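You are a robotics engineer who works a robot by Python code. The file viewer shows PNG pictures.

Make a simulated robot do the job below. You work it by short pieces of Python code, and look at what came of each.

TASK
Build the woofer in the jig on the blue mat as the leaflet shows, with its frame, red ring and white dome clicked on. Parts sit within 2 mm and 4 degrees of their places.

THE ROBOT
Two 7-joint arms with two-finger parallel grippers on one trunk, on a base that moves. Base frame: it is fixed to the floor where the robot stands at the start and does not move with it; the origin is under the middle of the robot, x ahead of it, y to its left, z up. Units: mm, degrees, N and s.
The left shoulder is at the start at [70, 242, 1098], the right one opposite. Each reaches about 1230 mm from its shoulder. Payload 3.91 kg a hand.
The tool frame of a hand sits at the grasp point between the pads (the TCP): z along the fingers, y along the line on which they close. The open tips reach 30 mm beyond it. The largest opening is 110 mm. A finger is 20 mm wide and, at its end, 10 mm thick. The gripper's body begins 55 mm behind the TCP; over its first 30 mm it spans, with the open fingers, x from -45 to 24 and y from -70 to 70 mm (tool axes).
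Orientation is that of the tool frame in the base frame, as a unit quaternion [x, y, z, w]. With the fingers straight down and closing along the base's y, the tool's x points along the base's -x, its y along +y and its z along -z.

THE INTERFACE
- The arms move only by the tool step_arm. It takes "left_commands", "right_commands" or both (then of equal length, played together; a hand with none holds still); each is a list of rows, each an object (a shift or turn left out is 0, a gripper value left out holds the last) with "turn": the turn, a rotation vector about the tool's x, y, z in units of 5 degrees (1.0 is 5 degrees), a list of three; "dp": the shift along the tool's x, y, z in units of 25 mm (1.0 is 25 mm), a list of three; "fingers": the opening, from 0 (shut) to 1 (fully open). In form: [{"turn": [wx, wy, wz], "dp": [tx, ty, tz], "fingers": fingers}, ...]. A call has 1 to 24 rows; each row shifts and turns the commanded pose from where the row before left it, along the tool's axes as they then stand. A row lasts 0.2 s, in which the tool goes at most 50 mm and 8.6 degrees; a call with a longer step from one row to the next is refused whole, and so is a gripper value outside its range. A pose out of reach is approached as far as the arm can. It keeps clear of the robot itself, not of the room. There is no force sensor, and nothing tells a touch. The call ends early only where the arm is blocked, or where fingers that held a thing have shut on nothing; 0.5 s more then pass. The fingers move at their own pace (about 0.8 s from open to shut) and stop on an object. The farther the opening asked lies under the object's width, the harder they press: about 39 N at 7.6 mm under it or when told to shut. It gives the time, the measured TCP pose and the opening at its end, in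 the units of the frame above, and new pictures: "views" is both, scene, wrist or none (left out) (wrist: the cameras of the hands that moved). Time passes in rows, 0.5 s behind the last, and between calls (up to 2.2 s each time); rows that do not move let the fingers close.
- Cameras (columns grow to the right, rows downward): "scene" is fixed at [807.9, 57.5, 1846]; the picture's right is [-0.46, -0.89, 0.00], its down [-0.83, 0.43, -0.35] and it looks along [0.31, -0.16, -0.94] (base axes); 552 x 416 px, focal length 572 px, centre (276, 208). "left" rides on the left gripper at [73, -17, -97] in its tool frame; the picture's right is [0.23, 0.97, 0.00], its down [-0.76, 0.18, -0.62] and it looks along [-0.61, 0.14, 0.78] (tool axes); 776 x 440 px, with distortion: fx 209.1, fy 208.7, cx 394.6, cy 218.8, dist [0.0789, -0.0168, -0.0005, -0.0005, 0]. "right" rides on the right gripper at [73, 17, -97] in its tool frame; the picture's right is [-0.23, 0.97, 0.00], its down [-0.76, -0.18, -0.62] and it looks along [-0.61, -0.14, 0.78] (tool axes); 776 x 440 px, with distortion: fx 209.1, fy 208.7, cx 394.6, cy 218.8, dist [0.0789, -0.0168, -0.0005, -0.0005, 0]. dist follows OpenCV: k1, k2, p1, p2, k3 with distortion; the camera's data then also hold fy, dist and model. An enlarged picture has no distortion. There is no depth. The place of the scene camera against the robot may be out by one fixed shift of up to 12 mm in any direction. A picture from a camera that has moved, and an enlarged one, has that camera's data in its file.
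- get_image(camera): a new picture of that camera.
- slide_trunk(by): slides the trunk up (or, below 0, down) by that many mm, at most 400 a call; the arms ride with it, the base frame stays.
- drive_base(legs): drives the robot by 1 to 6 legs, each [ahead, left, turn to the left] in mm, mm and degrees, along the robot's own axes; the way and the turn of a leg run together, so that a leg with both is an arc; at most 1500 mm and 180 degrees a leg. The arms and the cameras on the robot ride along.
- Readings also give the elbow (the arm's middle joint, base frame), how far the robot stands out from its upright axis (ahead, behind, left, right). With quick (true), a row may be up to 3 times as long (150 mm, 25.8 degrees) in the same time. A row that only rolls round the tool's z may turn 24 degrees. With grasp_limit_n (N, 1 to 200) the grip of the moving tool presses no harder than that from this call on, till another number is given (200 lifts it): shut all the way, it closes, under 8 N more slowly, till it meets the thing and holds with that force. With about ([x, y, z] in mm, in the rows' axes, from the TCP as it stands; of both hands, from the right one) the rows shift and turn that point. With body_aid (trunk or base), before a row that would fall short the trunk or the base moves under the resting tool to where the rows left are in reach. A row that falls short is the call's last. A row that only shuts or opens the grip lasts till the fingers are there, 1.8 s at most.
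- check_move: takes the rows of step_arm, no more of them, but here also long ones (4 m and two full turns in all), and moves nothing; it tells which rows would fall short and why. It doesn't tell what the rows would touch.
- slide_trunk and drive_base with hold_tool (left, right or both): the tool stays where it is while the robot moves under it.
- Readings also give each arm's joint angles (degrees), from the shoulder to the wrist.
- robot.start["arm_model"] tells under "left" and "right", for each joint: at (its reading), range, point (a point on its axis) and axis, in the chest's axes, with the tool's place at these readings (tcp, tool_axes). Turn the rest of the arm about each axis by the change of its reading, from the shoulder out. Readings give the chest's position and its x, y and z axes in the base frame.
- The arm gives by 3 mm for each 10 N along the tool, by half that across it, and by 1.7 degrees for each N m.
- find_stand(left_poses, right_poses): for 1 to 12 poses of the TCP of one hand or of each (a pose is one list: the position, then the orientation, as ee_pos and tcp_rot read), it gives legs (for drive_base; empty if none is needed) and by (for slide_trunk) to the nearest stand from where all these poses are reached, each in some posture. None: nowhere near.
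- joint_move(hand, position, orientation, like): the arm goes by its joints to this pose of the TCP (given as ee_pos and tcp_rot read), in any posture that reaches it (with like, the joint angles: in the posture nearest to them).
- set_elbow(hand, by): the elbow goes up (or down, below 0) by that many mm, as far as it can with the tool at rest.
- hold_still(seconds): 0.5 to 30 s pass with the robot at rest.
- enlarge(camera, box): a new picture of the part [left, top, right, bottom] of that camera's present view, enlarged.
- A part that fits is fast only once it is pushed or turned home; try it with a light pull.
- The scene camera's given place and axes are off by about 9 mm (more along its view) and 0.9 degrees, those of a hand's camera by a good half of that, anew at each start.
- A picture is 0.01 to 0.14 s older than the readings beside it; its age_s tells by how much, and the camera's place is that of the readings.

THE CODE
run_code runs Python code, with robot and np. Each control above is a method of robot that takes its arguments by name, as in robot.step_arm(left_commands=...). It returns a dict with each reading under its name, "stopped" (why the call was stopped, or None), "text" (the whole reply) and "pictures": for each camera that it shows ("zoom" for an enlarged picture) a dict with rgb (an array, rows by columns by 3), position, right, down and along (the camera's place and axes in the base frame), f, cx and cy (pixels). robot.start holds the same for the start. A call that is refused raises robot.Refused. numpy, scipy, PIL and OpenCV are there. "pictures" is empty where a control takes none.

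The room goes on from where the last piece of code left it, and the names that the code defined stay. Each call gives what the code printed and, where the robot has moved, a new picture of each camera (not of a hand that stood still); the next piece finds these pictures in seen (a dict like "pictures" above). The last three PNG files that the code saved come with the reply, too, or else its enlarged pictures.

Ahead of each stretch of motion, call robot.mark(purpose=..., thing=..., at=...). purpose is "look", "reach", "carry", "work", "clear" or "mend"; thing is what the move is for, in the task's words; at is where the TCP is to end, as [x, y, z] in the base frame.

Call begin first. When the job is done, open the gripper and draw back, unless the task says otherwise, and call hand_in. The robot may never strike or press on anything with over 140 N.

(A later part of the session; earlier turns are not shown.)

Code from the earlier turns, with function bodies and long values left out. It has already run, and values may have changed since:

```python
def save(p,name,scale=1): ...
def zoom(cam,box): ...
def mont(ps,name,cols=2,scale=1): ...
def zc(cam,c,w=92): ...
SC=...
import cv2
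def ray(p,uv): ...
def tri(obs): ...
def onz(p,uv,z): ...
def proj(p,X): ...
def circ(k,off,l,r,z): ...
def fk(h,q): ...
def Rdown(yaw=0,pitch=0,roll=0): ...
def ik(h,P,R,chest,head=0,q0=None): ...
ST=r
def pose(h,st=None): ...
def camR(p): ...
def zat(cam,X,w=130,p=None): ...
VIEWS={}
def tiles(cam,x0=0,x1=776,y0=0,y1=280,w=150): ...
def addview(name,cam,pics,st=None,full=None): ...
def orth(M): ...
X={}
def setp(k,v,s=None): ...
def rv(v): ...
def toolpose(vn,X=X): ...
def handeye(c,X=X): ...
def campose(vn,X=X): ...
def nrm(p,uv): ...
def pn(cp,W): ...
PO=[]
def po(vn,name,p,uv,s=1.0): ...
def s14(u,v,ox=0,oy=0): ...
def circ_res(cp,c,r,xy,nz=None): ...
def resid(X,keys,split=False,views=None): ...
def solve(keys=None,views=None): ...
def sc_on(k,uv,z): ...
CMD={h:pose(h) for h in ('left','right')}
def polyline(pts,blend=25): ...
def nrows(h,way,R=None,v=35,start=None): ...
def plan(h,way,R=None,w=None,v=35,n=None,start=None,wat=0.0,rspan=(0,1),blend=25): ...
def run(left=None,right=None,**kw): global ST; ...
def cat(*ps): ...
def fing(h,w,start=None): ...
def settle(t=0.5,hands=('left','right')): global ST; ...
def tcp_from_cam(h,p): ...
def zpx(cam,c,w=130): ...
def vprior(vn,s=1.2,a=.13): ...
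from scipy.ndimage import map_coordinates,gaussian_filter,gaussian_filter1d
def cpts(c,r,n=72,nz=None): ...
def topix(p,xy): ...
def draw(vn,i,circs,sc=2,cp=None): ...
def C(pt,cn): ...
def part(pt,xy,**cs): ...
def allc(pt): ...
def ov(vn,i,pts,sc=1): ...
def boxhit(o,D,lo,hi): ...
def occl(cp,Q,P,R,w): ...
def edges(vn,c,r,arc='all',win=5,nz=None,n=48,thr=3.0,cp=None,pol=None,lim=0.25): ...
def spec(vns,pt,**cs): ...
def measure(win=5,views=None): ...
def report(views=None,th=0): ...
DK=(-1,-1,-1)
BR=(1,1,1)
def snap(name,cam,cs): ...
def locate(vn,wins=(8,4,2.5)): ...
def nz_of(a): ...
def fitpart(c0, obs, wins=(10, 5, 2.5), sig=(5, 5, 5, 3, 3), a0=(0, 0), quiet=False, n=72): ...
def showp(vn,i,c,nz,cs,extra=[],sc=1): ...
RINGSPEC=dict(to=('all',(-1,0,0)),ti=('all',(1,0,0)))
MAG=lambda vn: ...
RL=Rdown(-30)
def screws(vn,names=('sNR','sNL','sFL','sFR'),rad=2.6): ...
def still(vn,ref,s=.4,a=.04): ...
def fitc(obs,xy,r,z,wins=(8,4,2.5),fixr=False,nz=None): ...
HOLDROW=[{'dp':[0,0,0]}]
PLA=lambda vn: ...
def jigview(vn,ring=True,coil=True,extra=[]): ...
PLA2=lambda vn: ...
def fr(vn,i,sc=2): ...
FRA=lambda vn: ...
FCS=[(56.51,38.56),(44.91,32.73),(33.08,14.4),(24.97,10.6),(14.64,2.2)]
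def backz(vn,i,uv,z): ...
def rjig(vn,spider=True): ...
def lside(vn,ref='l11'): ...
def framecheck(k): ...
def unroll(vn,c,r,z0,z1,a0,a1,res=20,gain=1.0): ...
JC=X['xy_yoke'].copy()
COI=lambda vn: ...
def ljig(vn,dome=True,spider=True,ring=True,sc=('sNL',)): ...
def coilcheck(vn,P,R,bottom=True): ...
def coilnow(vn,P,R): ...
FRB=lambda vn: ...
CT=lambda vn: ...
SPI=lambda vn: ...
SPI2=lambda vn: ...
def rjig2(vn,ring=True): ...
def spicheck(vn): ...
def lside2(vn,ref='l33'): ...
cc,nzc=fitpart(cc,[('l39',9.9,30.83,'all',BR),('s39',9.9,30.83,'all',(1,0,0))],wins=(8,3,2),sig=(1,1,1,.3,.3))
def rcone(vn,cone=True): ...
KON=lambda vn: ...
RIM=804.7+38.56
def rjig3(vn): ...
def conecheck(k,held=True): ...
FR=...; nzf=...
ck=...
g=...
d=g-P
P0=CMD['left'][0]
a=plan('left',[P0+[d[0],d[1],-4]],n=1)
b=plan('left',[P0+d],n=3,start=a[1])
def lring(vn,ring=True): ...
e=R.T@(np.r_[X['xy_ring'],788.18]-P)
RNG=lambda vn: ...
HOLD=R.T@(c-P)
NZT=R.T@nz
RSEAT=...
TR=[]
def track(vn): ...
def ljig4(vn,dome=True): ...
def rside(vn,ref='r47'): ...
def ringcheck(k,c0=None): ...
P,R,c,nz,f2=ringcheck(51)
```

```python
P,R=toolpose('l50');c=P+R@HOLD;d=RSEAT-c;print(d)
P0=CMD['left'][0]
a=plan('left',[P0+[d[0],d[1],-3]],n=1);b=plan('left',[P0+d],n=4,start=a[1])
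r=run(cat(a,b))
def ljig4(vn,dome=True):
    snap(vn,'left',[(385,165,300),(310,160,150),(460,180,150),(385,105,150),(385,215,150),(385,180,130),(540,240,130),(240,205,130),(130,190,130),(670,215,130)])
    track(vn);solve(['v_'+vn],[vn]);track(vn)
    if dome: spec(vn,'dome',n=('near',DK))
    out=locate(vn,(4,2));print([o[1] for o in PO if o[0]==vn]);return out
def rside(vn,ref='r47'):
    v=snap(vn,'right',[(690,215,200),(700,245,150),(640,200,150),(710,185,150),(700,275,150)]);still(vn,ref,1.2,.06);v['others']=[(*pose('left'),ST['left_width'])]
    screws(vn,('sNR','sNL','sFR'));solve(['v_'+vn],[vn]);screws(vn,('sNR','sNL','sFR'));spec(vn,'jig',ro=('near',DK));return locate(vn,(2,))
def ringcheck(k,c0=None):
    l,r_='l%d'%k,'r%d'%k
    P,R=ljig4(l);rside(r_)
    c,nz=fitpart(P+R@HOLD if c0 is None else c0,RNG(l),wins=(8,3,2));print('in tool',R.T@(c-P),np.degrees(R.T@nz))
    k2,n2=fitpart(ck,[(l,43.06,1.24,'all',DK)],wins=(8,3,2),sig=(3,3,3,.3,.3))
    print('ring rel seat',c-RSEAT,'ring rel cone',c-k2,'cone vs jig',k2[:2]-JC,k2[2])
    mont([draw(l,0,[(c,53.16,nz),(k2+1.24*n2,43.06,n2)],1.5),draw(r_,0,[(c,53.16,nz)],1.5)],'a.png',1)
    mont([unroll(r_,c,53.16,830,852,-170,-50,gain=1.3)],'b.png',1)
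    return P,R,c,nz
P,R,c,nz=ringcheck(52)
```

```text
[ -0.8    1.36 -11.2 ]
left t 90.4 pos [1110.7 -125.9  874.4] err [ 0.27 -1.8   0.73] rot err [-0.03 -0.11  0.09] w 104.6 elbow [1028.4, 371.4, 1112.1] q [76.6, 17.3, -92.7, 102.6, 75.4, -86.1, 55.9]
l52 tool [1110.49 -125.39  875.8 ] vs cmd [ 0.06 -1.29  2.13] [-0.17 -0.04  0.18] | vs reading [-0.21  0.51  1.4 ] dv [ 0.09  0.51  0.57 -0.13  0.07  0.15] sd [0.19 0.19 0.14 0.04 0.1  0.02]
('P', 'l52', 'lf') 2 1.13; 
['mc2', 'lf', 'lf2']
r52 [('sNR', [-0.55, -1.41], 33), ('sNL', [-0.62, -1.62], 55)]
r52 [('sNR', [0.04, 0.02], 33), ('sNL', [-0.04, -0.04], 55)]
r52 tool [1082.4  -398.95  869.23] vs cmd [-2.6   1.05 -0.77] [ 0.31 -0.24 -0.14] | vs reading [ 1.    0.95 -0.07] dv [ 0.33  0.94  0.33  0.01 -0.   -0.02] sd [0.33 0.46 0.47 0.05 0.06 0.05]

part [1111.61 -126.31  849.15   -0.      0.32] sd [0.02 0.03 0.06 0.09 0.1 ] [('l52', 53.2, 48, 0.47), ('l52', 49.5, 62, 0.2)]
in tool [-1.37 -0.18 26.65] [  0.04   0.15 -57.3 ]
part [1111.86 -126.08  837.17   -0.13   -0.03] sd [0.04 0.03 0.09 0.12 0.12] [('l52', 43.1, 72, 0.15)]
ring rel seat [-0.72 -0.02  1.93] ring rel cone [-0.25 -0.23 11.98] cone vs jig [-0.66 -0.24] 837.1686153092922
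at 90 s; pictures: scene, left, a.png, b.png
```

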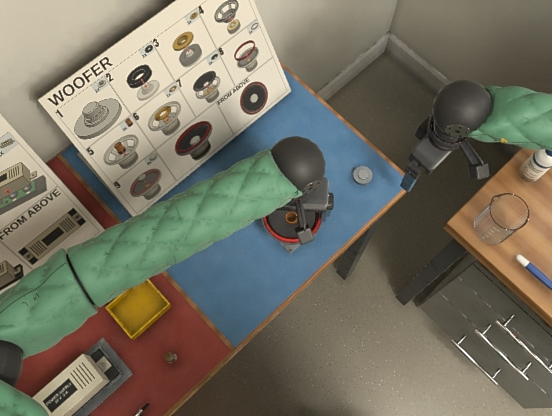

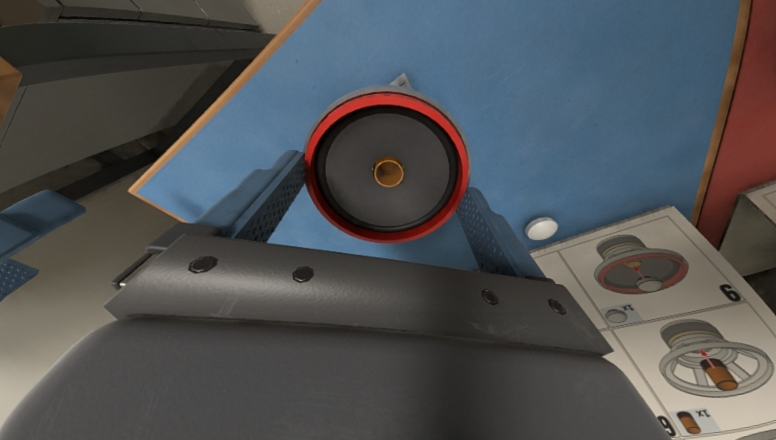

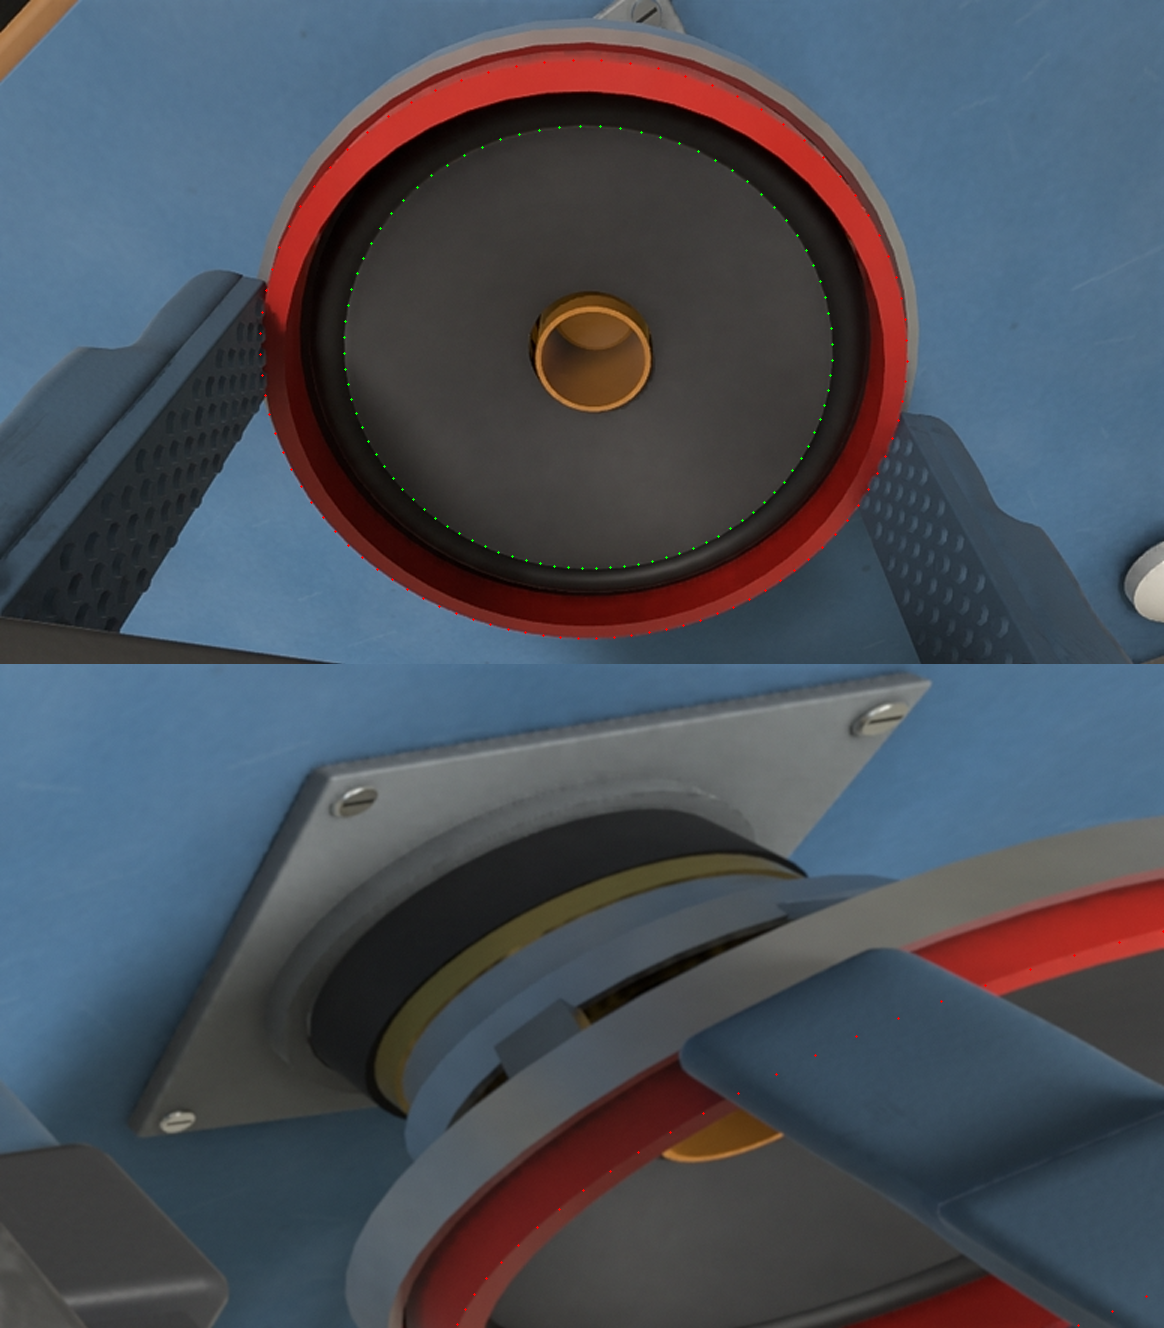

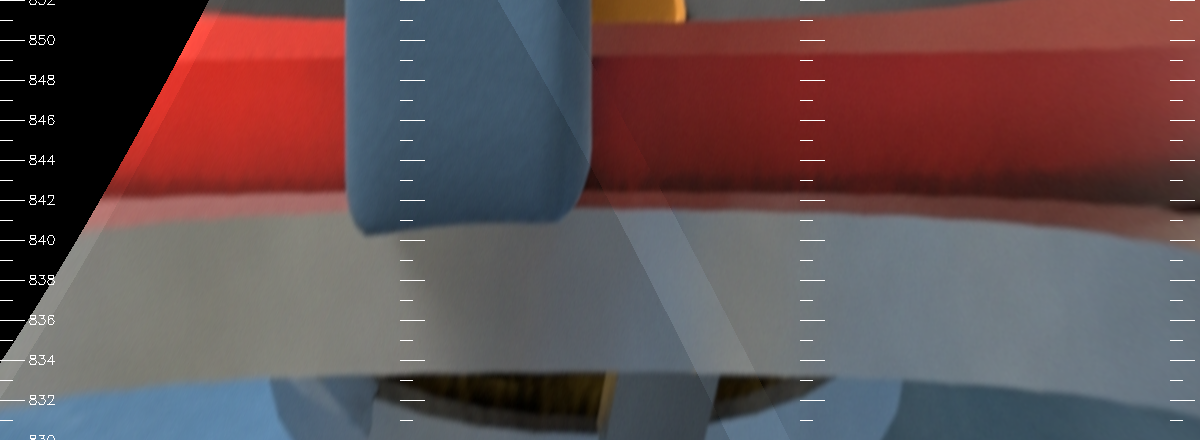

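```python
robot.mark(purpose='work',thing='red ring',at=(RSEAT-RL@HOLD).tolist())
P0=CMD['left'][0];PN=P0.copy()
a=plan('left',[P0+[.7,.3,-1.5]],n=1);b=plan('left',[P0+[.7,.3,-8]],n=4,start=a[1])
r=run(cat(a,b,(HOLDROW,b[1])))
P,R,c,nz=ringcheck(53)
```

```text
left t 91.6 pos [1110.4 -126.2  874.3] err [-0.73 -2.4   8.63] rot err [-0.14 -0.08  0.09] w 104.6 elbow [1025.9, 369.5, 1111.3] q [76.4, 17.3, -92.6, 102.3, 75.3, -85.9, 55.5]
l53 tool [1111.16 -125.34  874.47] vs cmd [ 0.02 -1.54  8.8 ] [-0.24 -0.04  0.06] | vs reading [0.76 0.86 0.17] dv [ 0.28  0.18 -0.48 -0.05  0.05  0.05] sd [0.19 0.18 0.14 0.04 0.1  0.02]
('P', 'l53', 'lf') 2 1.04; 
['mc2', 'lf', 'lf2']
r53 [('sNR', [-0.15, -1.37], 30), ('sNL', [-0.23, -1.62], 53)]
r53 [('sNR', [0.05, 0.03], 30), ('sNL', [-0.04, -0.04], 53)]
r53 tool [1082.02 -399.    869.23] vs cmd [-2.98  1.   -0.77] [ 0.32 -0.24 -0.14] | vs reading [0.92 1.1  0.03] dv [-0.05  0.89  0.33  0.01  0.   -0.02] sd [0.33 0.46 0.47 0.05 0.06 0.05]

part [1112.29 -126.31  847.83    0.28    0.23] sd [0.02 0.03 0.06 0.08 0.09] [('l53', 53.2, 48, 0.33), ('l53', 49.5, 62, 0.19)]
in tool [-1.4  -0.19 26.64] [ -0.27   0.15 -57.29]
part [1111.96 -126.16  837.12    0.1     0.07] sd [0.04 0.03 0.09 0.12 0.12] [('l53', 43.1, 72, 0.17)]
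ring rel seat [-0.04 -0.02  0.6 ] ring rel cone [ 0.33 -0.15 10.71] cone vs jig [-0.57 -0.32] 837.1157596217059
at 92 s; pictures: scene, a.png, b.png
```

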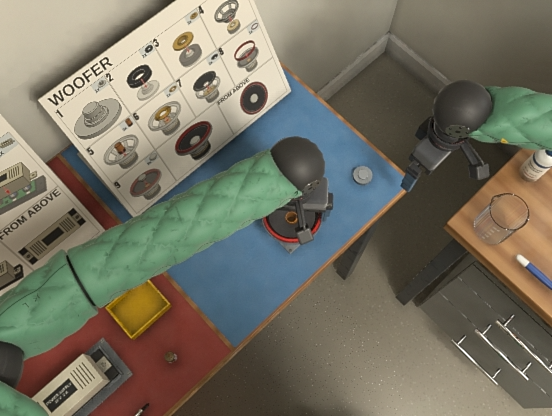

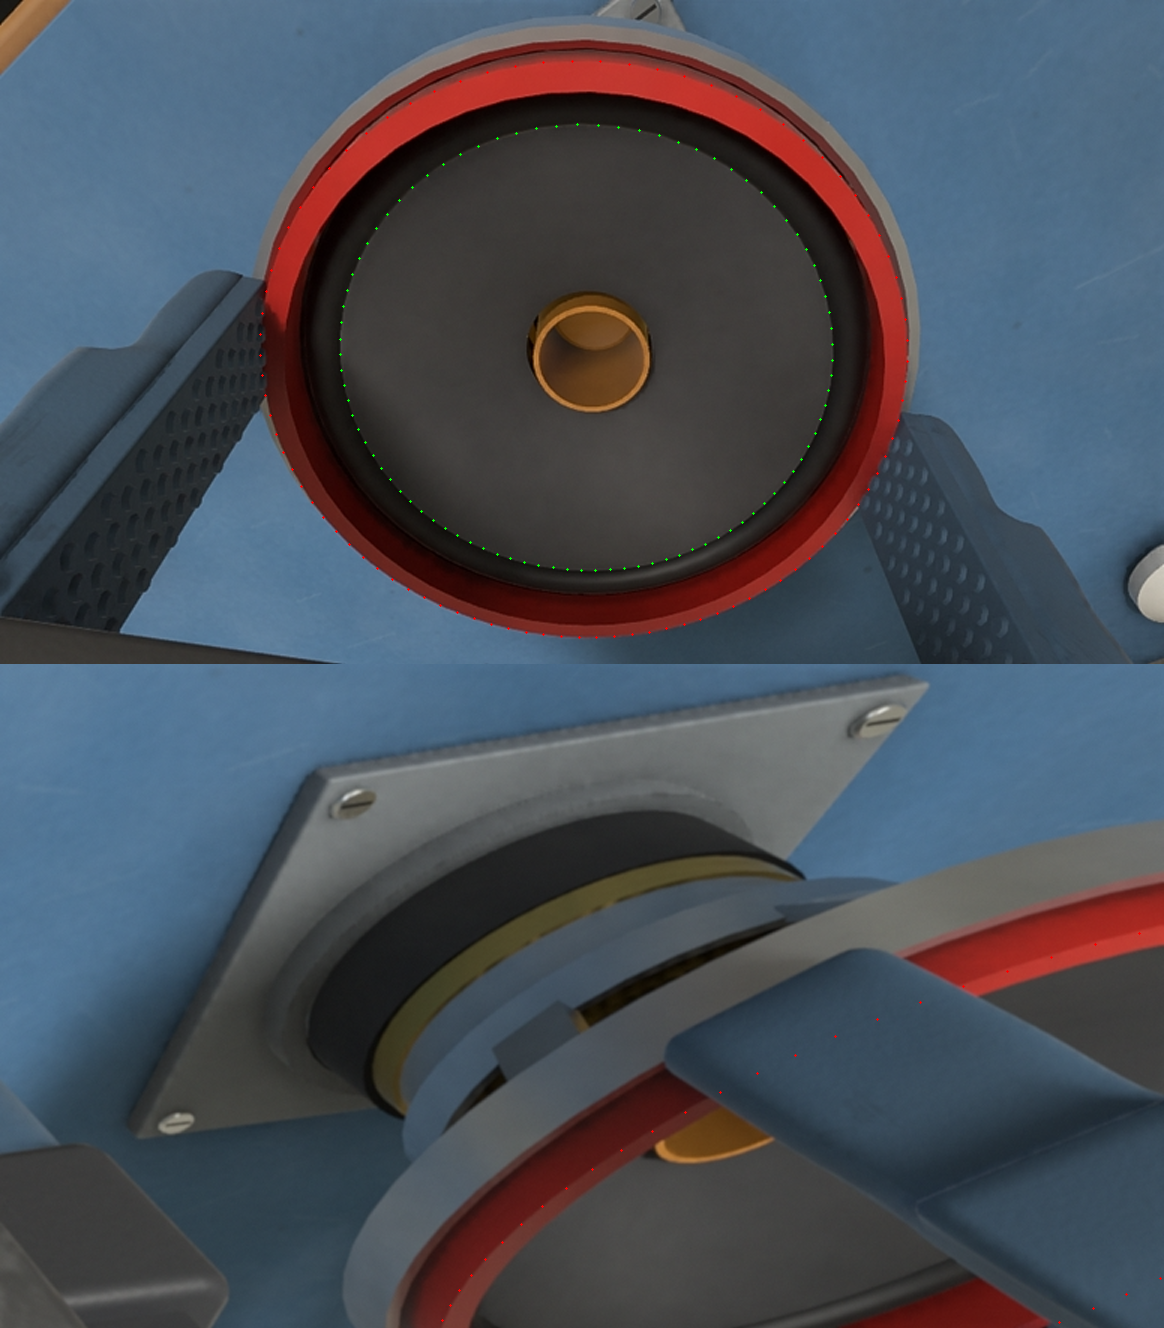

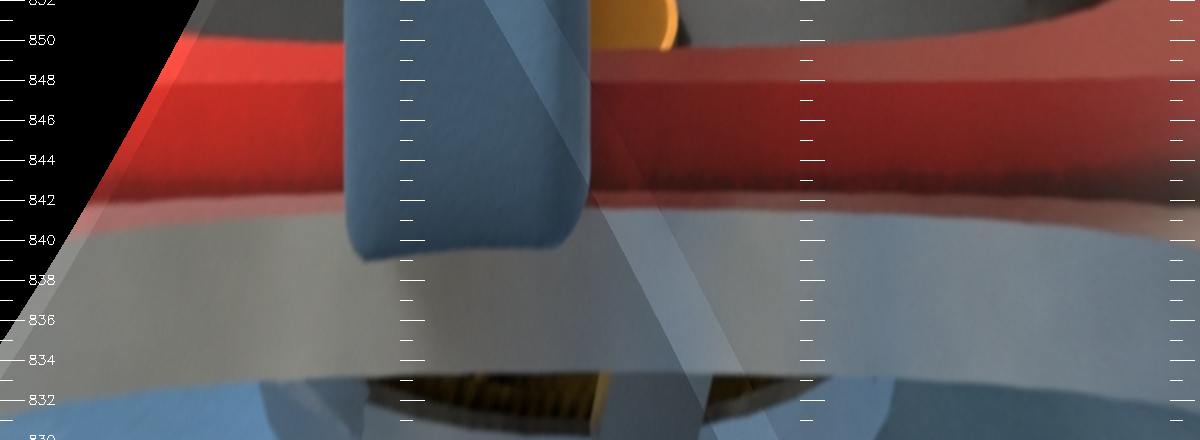

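```python
r=run(plan('left',[CMD['left'][0]+[0,.2,10.3]],n=3))
P,R,c,nz=ringcheck(54)
```

```text
left t 92.7 pos [1110.  -126.5  875.7] err [-1.13 -2.9  -0.27] rot err [-0.14 -0.08  0.09] w 104.6 elbow [1026.8, 374.3, 1110.1] q [76.5, 17.4, -92.5, 102.6, 75.4, -86.2, 55.8]
l54 tool [1111.45 -125.2   875.29] vs cmd [ 0.32 -1.6  -0.68] [-0.17 -0.01  0.15] | vs reading [ 1.45  1.3  -0.41] dv [ 0.98  0.95 -0.7  -0.05  0.09  0.06] sd [0.19 0.19 0.14 0.04 0.1  0.02]
('P', 'l54', 'lf') 2 0.94; 
['mc2', 'lf', 'lf2']
r54 [('sNR', [-0.73, -1.52], 30), ('sNL', [-0.77, -1.76], 51)]
r54 [('sNR', [0.03, 0.01], 30), ('sNL', [-0.03, -0.03], 51)]
r54 tool [1082.53 -398.96  869.32] vs cmd [-2.47  1.04 -0.68] [ 0.31 -0.24 -0.14] | vs reading [ 0.93  0.94 -0.08] dv [ 0.46  0.93  0.42  0.01 -0.   -0.02] sd [0.33 0.46 0.47 0.05 0.06 0.05]

part [1112.58 -126.12  848.65    0.3     0.16] sd [0.02 0.03 0.06 0.08 0.09] [('l54', 53.2, 48, 0.3), ('l54', 49.5, 62, 0.21)]
in tool [-1.4  -0.17 26.64] [ -0.27   0.15 -57.29]
part [1112.25 -125.96  837.89    0.15    0.04] sd [0.04 0.03 0.09 0.12 0.12] [('l54', 43.1, 72, 0.16)]
ring rel seat [0.25 0.17 1.43] ring rel cone [ 0.33 -0.16 10.76] cone vs jig [-0.28 -0.12] 837.8944750870439
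at 93 s; pictures: scene, a.png, b.png
```

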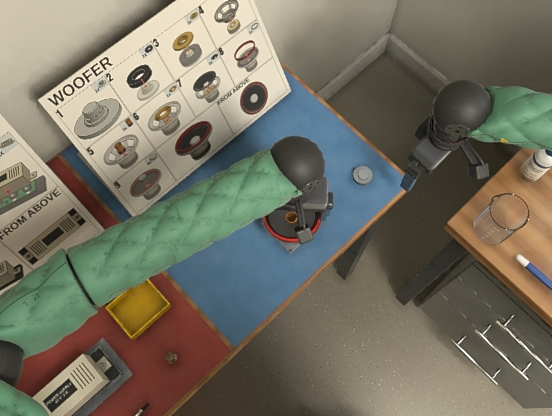

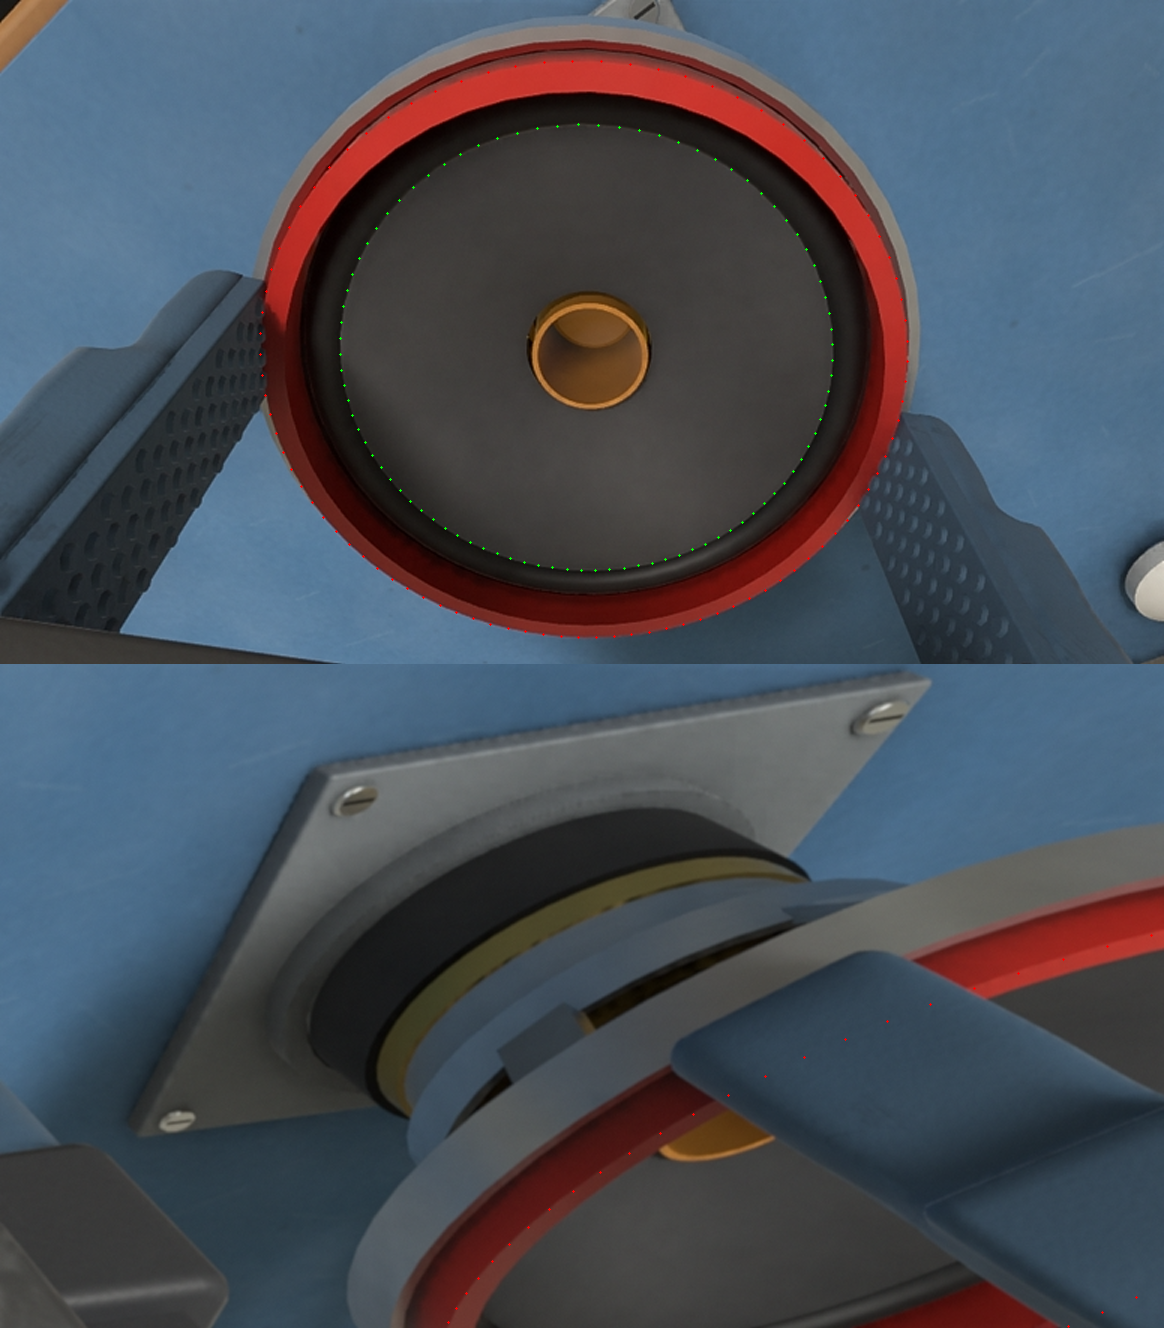

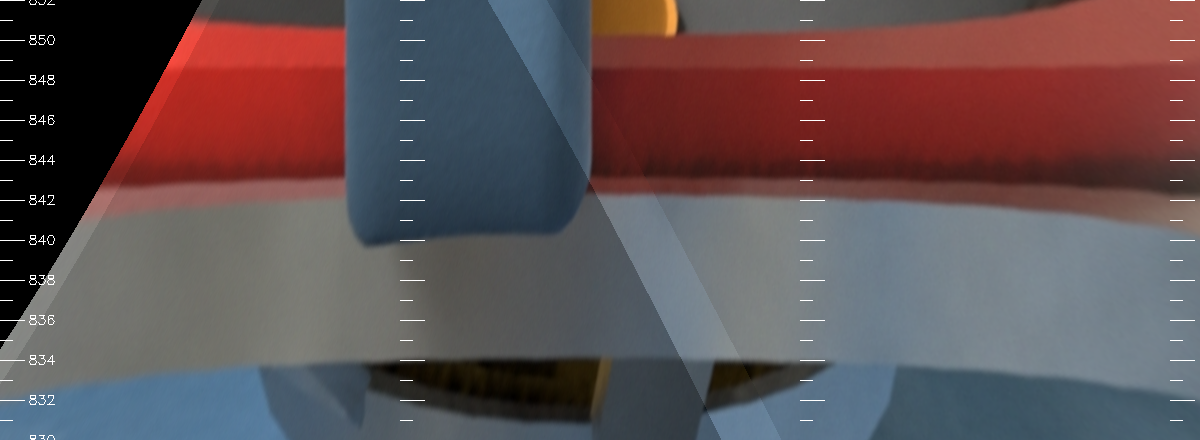

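```python
a=plan('left',[CMD['left'][0]+[0,.1,-1.3]],n=1)
r=run(cat(a,(HOLDROW*2,a[1]),fing('left',110,a[1])))
g=np.r_[X['xy_dome'],818.9]
robot.mark(purpose='reach',thing='white dome',at=g.tolist())
CMD['left']=(CMD['left'][0]+[.2,-.7,.5],CMD['left'][1]);P0=CMD['left'][0]
a=plan('left',[P0+[0,0,8]],n=2)
b=plan('left',[[P0[0]+5,P0[1]+5,895],[g[0]-12,g[1]-12,875],g+[0,0,9]],RL,w=44,wat=.2,v=32,blend=20,start=a[1])
r=run(cat(a,b))
part('dome',None,lo=[15.13,785.04])
def ldome(vn):
    snap(vn,'left',[(385,180,130),(560,150,200),(200,60,250)])
    P,R=toolpose(vn)
    c,nz=fitpart(np.r_[X['xy_dome'],791.11],[(vn,15.13,0,lambda s,e:s>-.3,DK),(vn,15.13,-6.07,'near',DK)],wins=(14,6,2),sig=(3,3,3,.1,.1),n=120)
    e=R.T@(c-P);print('dome top edge in tool',e,np.degrees(R.T@nz))
    mont([showp(vn,0,c,nz,[(15.13,0),(15.13,-6.07)],sc=1.5)],'a.png',1);return e,R.T@nz
e,_=ldome('l55')
addview('s55','scene',[zc('scene',(290,217))]);rside('r55')
cr,nzr=fitpart([1112.5,-126.1,847.8],RNG('s55')+RNG('r55'),wins=(6,3,2));print('ring vs jig',cr[:2]-JC)
VIEWS['r55']['others']=[]
cc,nzc=fitpart(cc,[('r55',9.9,30.83,'far',BR),('s55',9.9,30.83,'all',(1,0,0))],wins=(6,3,2),sig=(1,1,1,.3,.3));CTOP=cc+30.85*nzc;print('coil top',CTOP)
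mont([draw('s55',0,[(cr,53.16,nzr),(CTOP,10.87)]),draw('r55',0,[(cr,53.16,nzr),(CTOP,10.87)])],'b.png',2,1.2)
```

```text
left t 93.9 pos [1109.8 -125.6  874.7] err [-1.33 -2.1   0.03] rot err [-0.03 -0.11  0.09] w 110.1 elbow [1027.4, 373.8, 1110.3] q [76.4, 17.3, -92.5, 102.5, 75.3, -86.2, 55.8]
left t 96.6 pos [1252.7   13.3  826. ] err [ 1.12 -1.1  -1.9 ] rot err [ 0.   -0.    0.09] w 44.4 elbow [1002.9, 446.9, 1108.9] q [75.3, 25.6, -92.2, 89.5, 76.3, -81.1, 35.0]
part [1252.09   14.2   790.84    0.01   -0.  ] sd [0.11 0.04 0.29 0.1  0.1 ] [('l55', 15.1, 63, 0.13), ('l55', 15.1, 43, 0.12)]
dome top edge in tool [ 0.62  0.05 35.26] [ -0.04   0.   -57.3 ]
r55 [('sNR', [-0.25, -0.54], 30), ('sNL', [-0.35, -0.63], 48)]
r55 [('sNR', [0.04, 0.03], 30), ('sNL', [-0.04, -0.04], 48)]
r55 tool [1082.27 -399.39  868.91] vs cmd [-2.73  0.61 -1.09] [ 0.31 -0.24 -0.14] | vs reading [0.87 0.91 0.11] dv [ 0.2   0.5   0.01  0.01  0.   -0.02] sd [0.33 0.46 0.47 0.05 0.06 0.05]

part [1111.98 -126.51  847.86    0.2     0.08] sd [0.04 0.04 0.03 0.07 0.05] [('s55', 53.2, 72, 0.23), ('s55', 49.5, 72, 0.14), ('r55', 53.2, 19, 0.19), ('r55', 49.5, 21, 0.23)]
ring vs jig [-0.55 -0.67]
part [1111.89 -125.95  796.15    0.25   -0.03] sd [0.16 0.15 0.05 0.34 0.28] [('r55', 9.9, 31, 0.08), ('s55', 9.9, 72, 0.07)]
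coil top [1112.02 -125.97  827.  ]
at 97 s; pictures: scene, left, a.png
```

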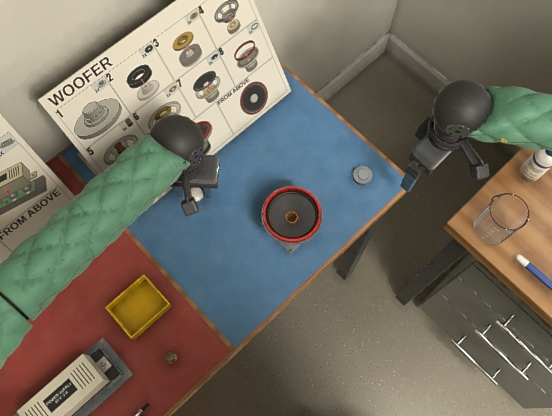

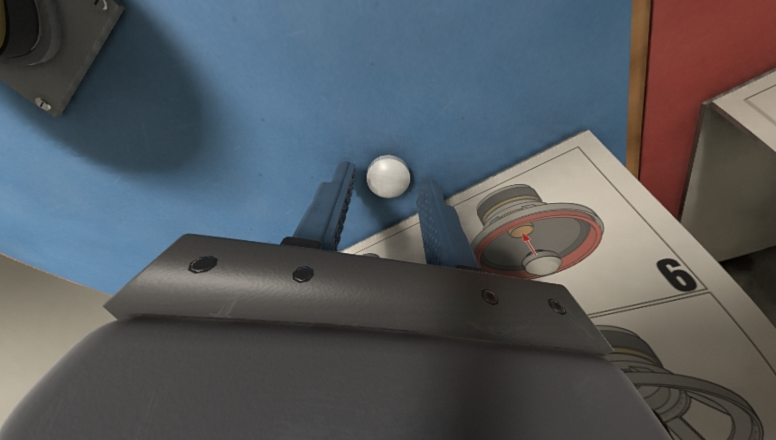

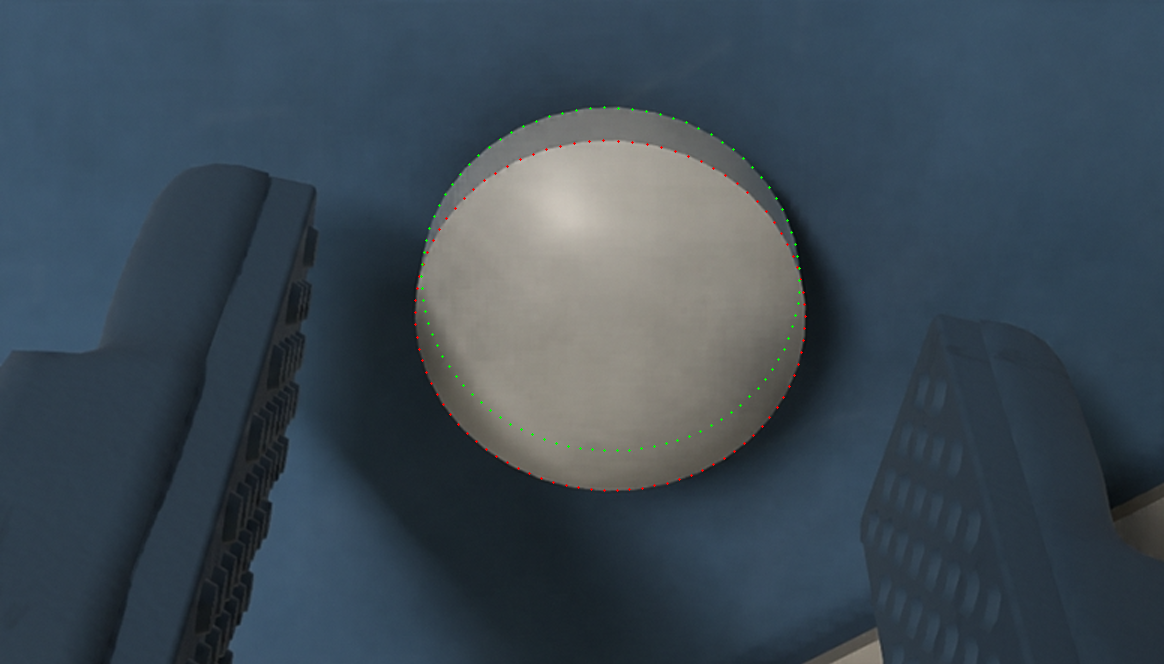

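```python
d=RL@(e-[0,0,27.55])
a=plan('left',[CMD['left'][0]+d],n=2,w=38)
r=run(cat(a,(HOLDROW,a[1])))
e,_=ldome('l56')
VIEWS['l56']['pics']+=[zpx('left',(60,100)),zpx('left',(110,20))]
screws('l56',('sFL','sFR'));spec('l56','dome',n=('near',DK),lo=('near',DK));solve(['v_l56'],['l56']);P,R=locate('l56',(10,4,2));print(R.T@(np.r_[X['xy_dome'],791.11]-P))
```

```text
left t 97.3 pos [1251.    11.8  818.3] err [-0.07 -2.96 -1.89] rot err [ 0.11 -0.03  0.09] w 38.1 elbow [1000.3, 447.1, 1104.5] q [74.9, 25.5, -92.3, 89.3, 75.9, -80.8, 35.0]
part [1251.67   13.53  789.63    0.02   -0.01] sd [0.11 0.04 0.27 0.1  0.1 ] [('l56', 15.1, 63, 0.11), ('l56', 15.1, 43, 0.1)]
dome top edge in tool [ 0.19  0.42 28.89] [  0.06   0.07 -57.3 ]
l56 [('sFR', [-0.27, 0.2], 82)]
l56 tool [1251.86   13.78  819.21] vs cmd [ 0.78 -0.97 -0.98] [0.13 0.03 0.12] | vs reading [0.86 1.98 0.91] dv [ 0.22  0.76  0.69  0.02 -0.01  0.06] sd [0.17 0.05 0.34 0.11 0.12 0.05]

[ 0.51  0.35 28.1 ]
at 97 s; pictures: scene, left, a.png
```

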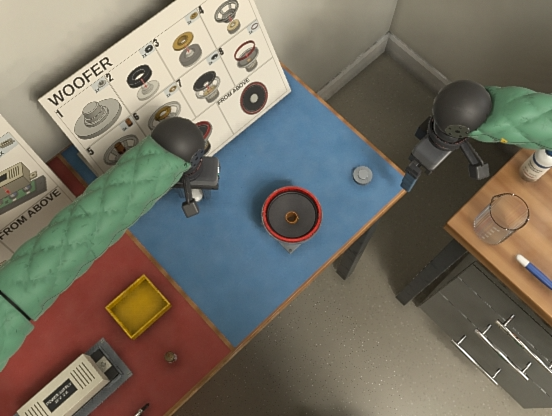

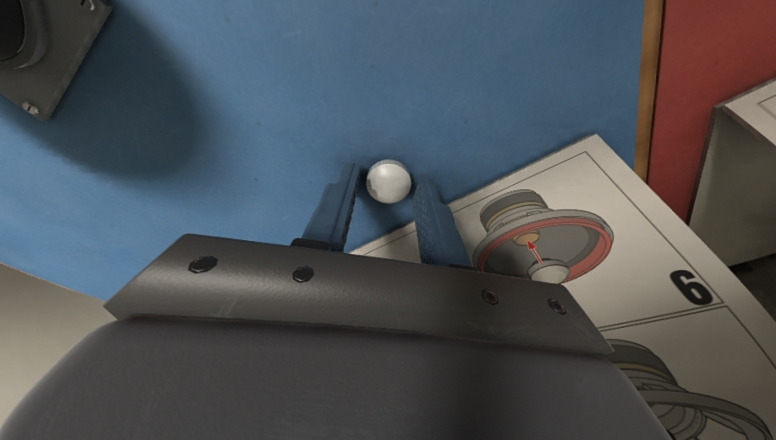

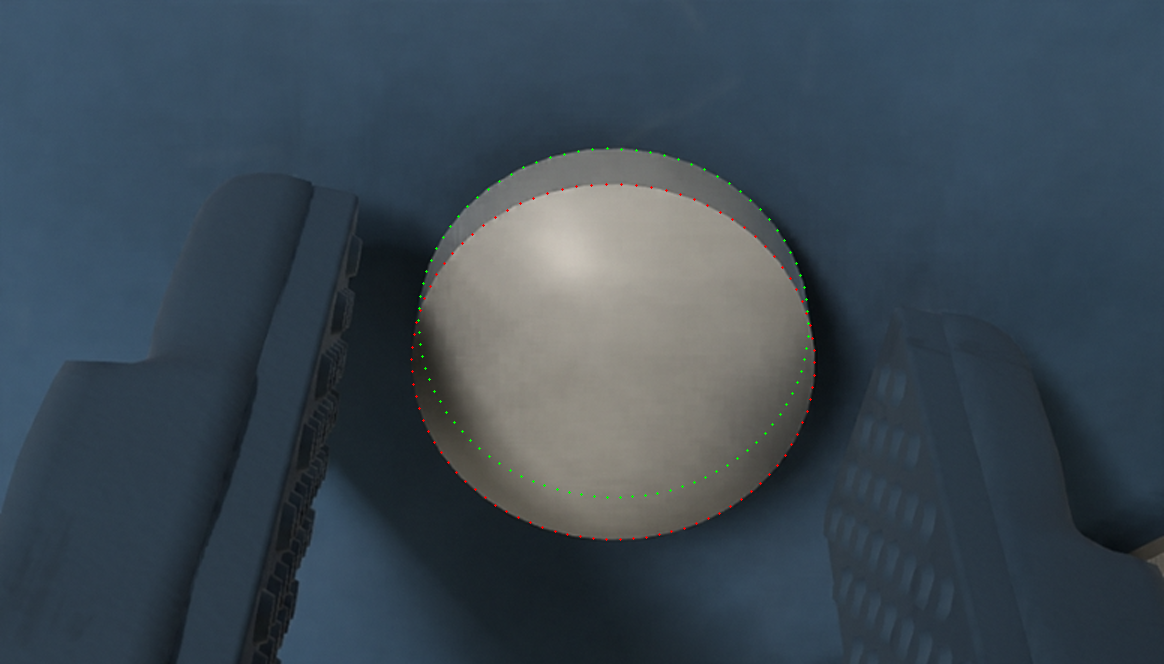

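```python
VIEWS['l56']['pics']+=[zpx('left',(590,150))]
vr=snap('r56','right',[(690,300,130)]);still('r56','r55')
addview('s56','scene',[zc('scene',SC['dome'])])
def fingerlines(vn,i,P,R,w,sc=1.5):
    p=VIEWS[vn]['pics'][i];im=ov(vn,i,['dome'],sc)['rgb'];cp=campose(vn)
    for sy in (-1,1):
        Q=np.array([[10,w/2,30],[10,w/2+10,30],[-10,w/2+10,30],[-10,w/2,30]])*[1,sy,1]
        cv2.polylines(im,[np.round(topix(p,pn(cp,P+Q@R.T))*sc).astype(np.int32)],True,(255,255,0),1)
    return {'rgb':im}
im=draw('l56',5,[(X['p_lf'],.3)],1.5)
mont([fingerlines('r56',0,P,R,38.1),im],'a.png',1);mont([fingerlines('s56',0,P,R,38.1)],'b.png',1)
```

```text
at 97 s; pictures: a.png, b.png
```

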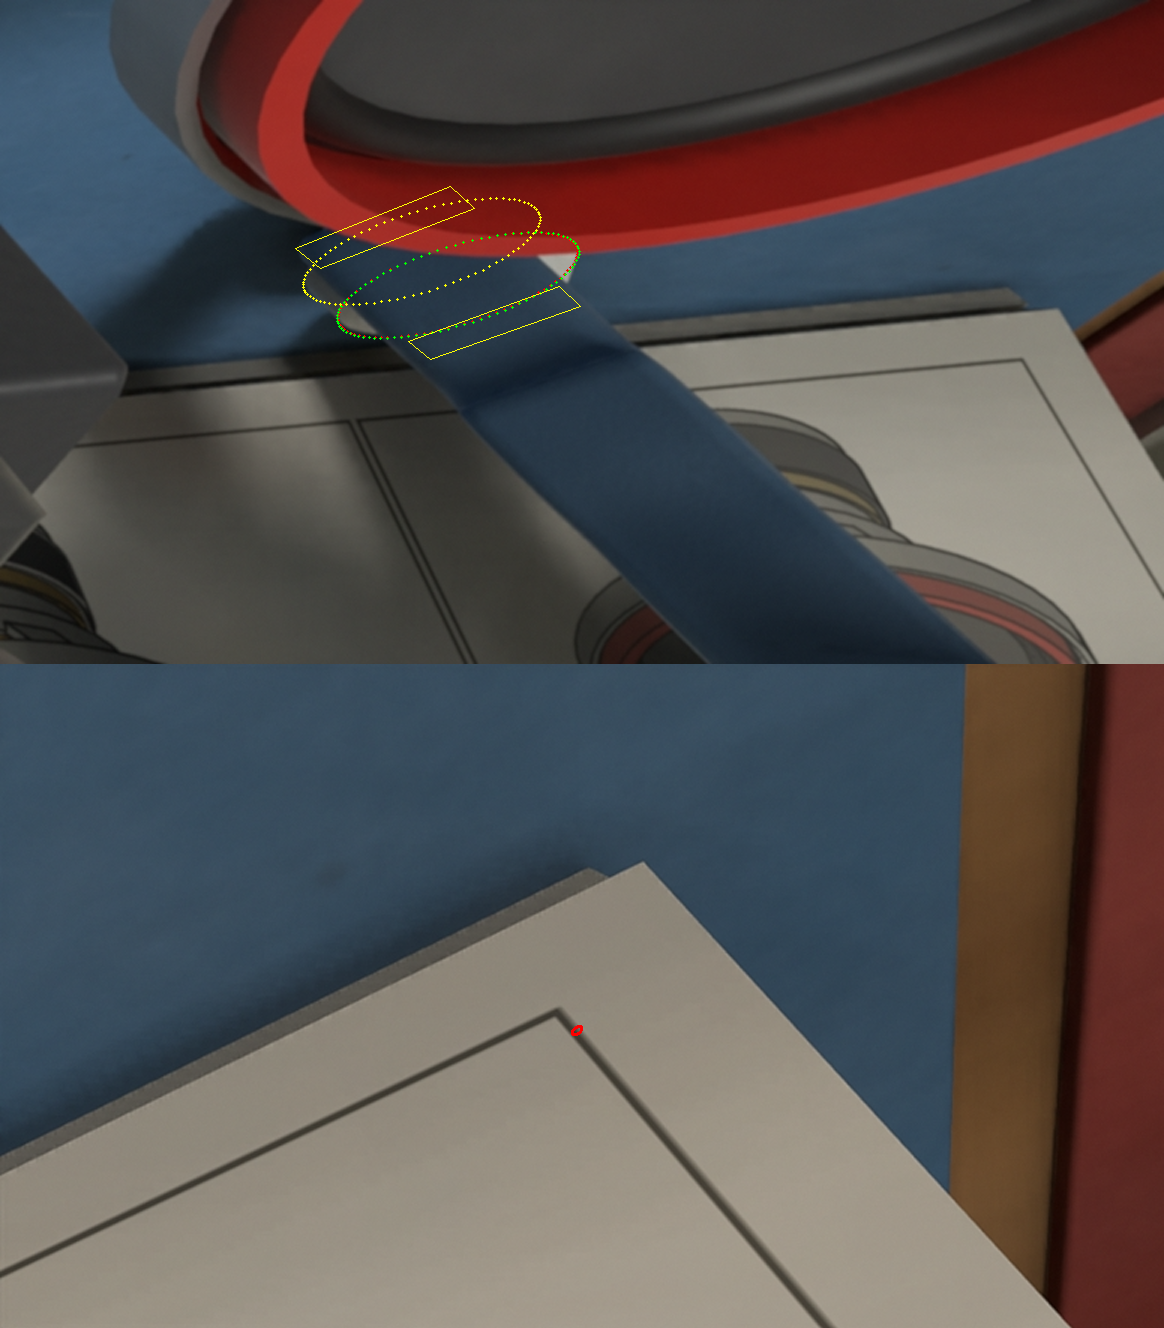

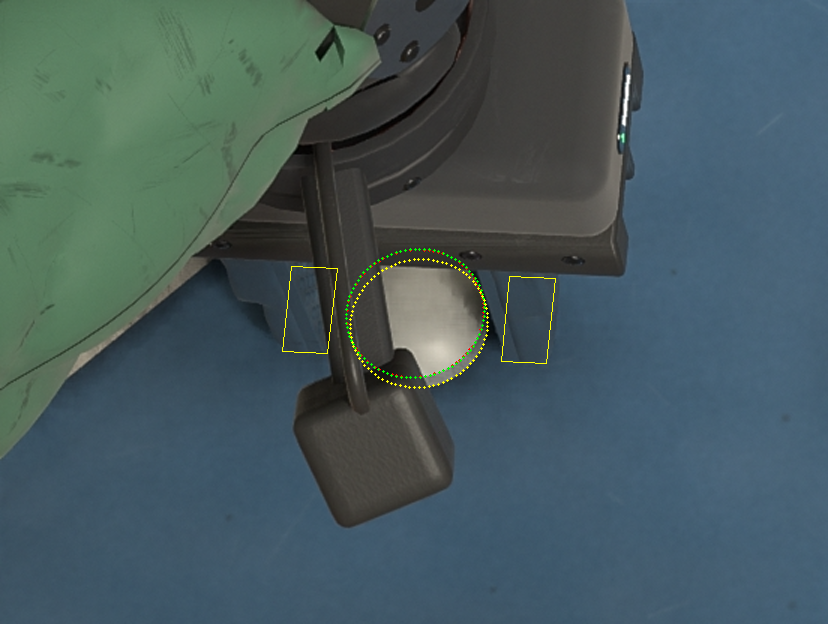

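```python
a=plan('left',[CMD['left'][0]+[0,0,-.8]],n=1)
r=run(cat(a,(HOLDROW,a[1]),fing('left',23,a[1])))
e,nzt=ldome('l57')
VIEWS['l57']['pics']+=[zpx('left',(60,100)),zpx('left',(590,150))]
def tri2(obs):
    A=np.zeros((3,3));b=np.zeros(3)
    for vn,i,uv in obs:
        cp=campose(vn);d=cp[1]@np.r_[nrm(VIEWS[vn]['pics'][i],uv),1];d/=np.linalg.norm(d);M=np.eye(3)-np.outer(d,d);A+=M;b+=M@cp[0]
    return np.linalg.solve(A,b)
print(X['p_lf'],tri2([('l50',9,(453,278)),('r56',0,(1022/1.5,359/1.5))]),tri2([('l50',9,(453,278)),('l56',5,(558/1.5,(1012-664)/1.5))]))
screws('l57',('sFR',));spec('l57','dome',n=('near',DK),lo=('near',DK));solve(['v_l57'],['l57']);P,R=locate('l57',(10,4,2));print(R.T@(np.r_[X['xy_dome'],791.11]-P))
```

```text
left t 98.8 pos [1250.6   12.   818.6] err [-0.47 -2.76 -0.79] rot err [-0.09 -0.33  0.09] w 28.3 elbow [1000.1, 447.0, 1106.7] q [75.3, 25.7, -92.9, 89.6, 76.0, -80.2, 35.3]
part [1252.69   12.44  790.34   -0.04   -0.01] sd [0.64 0.22 1.5  0.13 0.1 ] [('l57', 15.1, 23, 0.51), ('l57', 15.1, 27, 0.29)]
dome top edge in tool [-1.36 -0.01 28.72] [ -0.25   0.04 -57.3 ]
[1271.46  137.82  786.  ] [1266.1   132.43  790.16] [1267.1   133.27  789.72]
l57 [('sFR', [-0.1, -1.46], 77)]
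l57 tool [1251.02   13.94  818.26] vs cmd [-0.05 -0.82 -1.13] [-0.12 -0.26  0.2 ] | vs reading [ 0.42  1.94 -0.34] dv [-0.36  0.78 -0.8  -0.05  0.02  0.12] sd [0.19 0.12 0.37 0.12 0.13 0.05]
('C', 'l57', 'dome', 'n') 4 0.83; ('C', 'l57', 'dome', 'lo') 4 0.98; 
[-0.12  0.67 27.15]
at 99 s; pictures: scene, left, a.png
```

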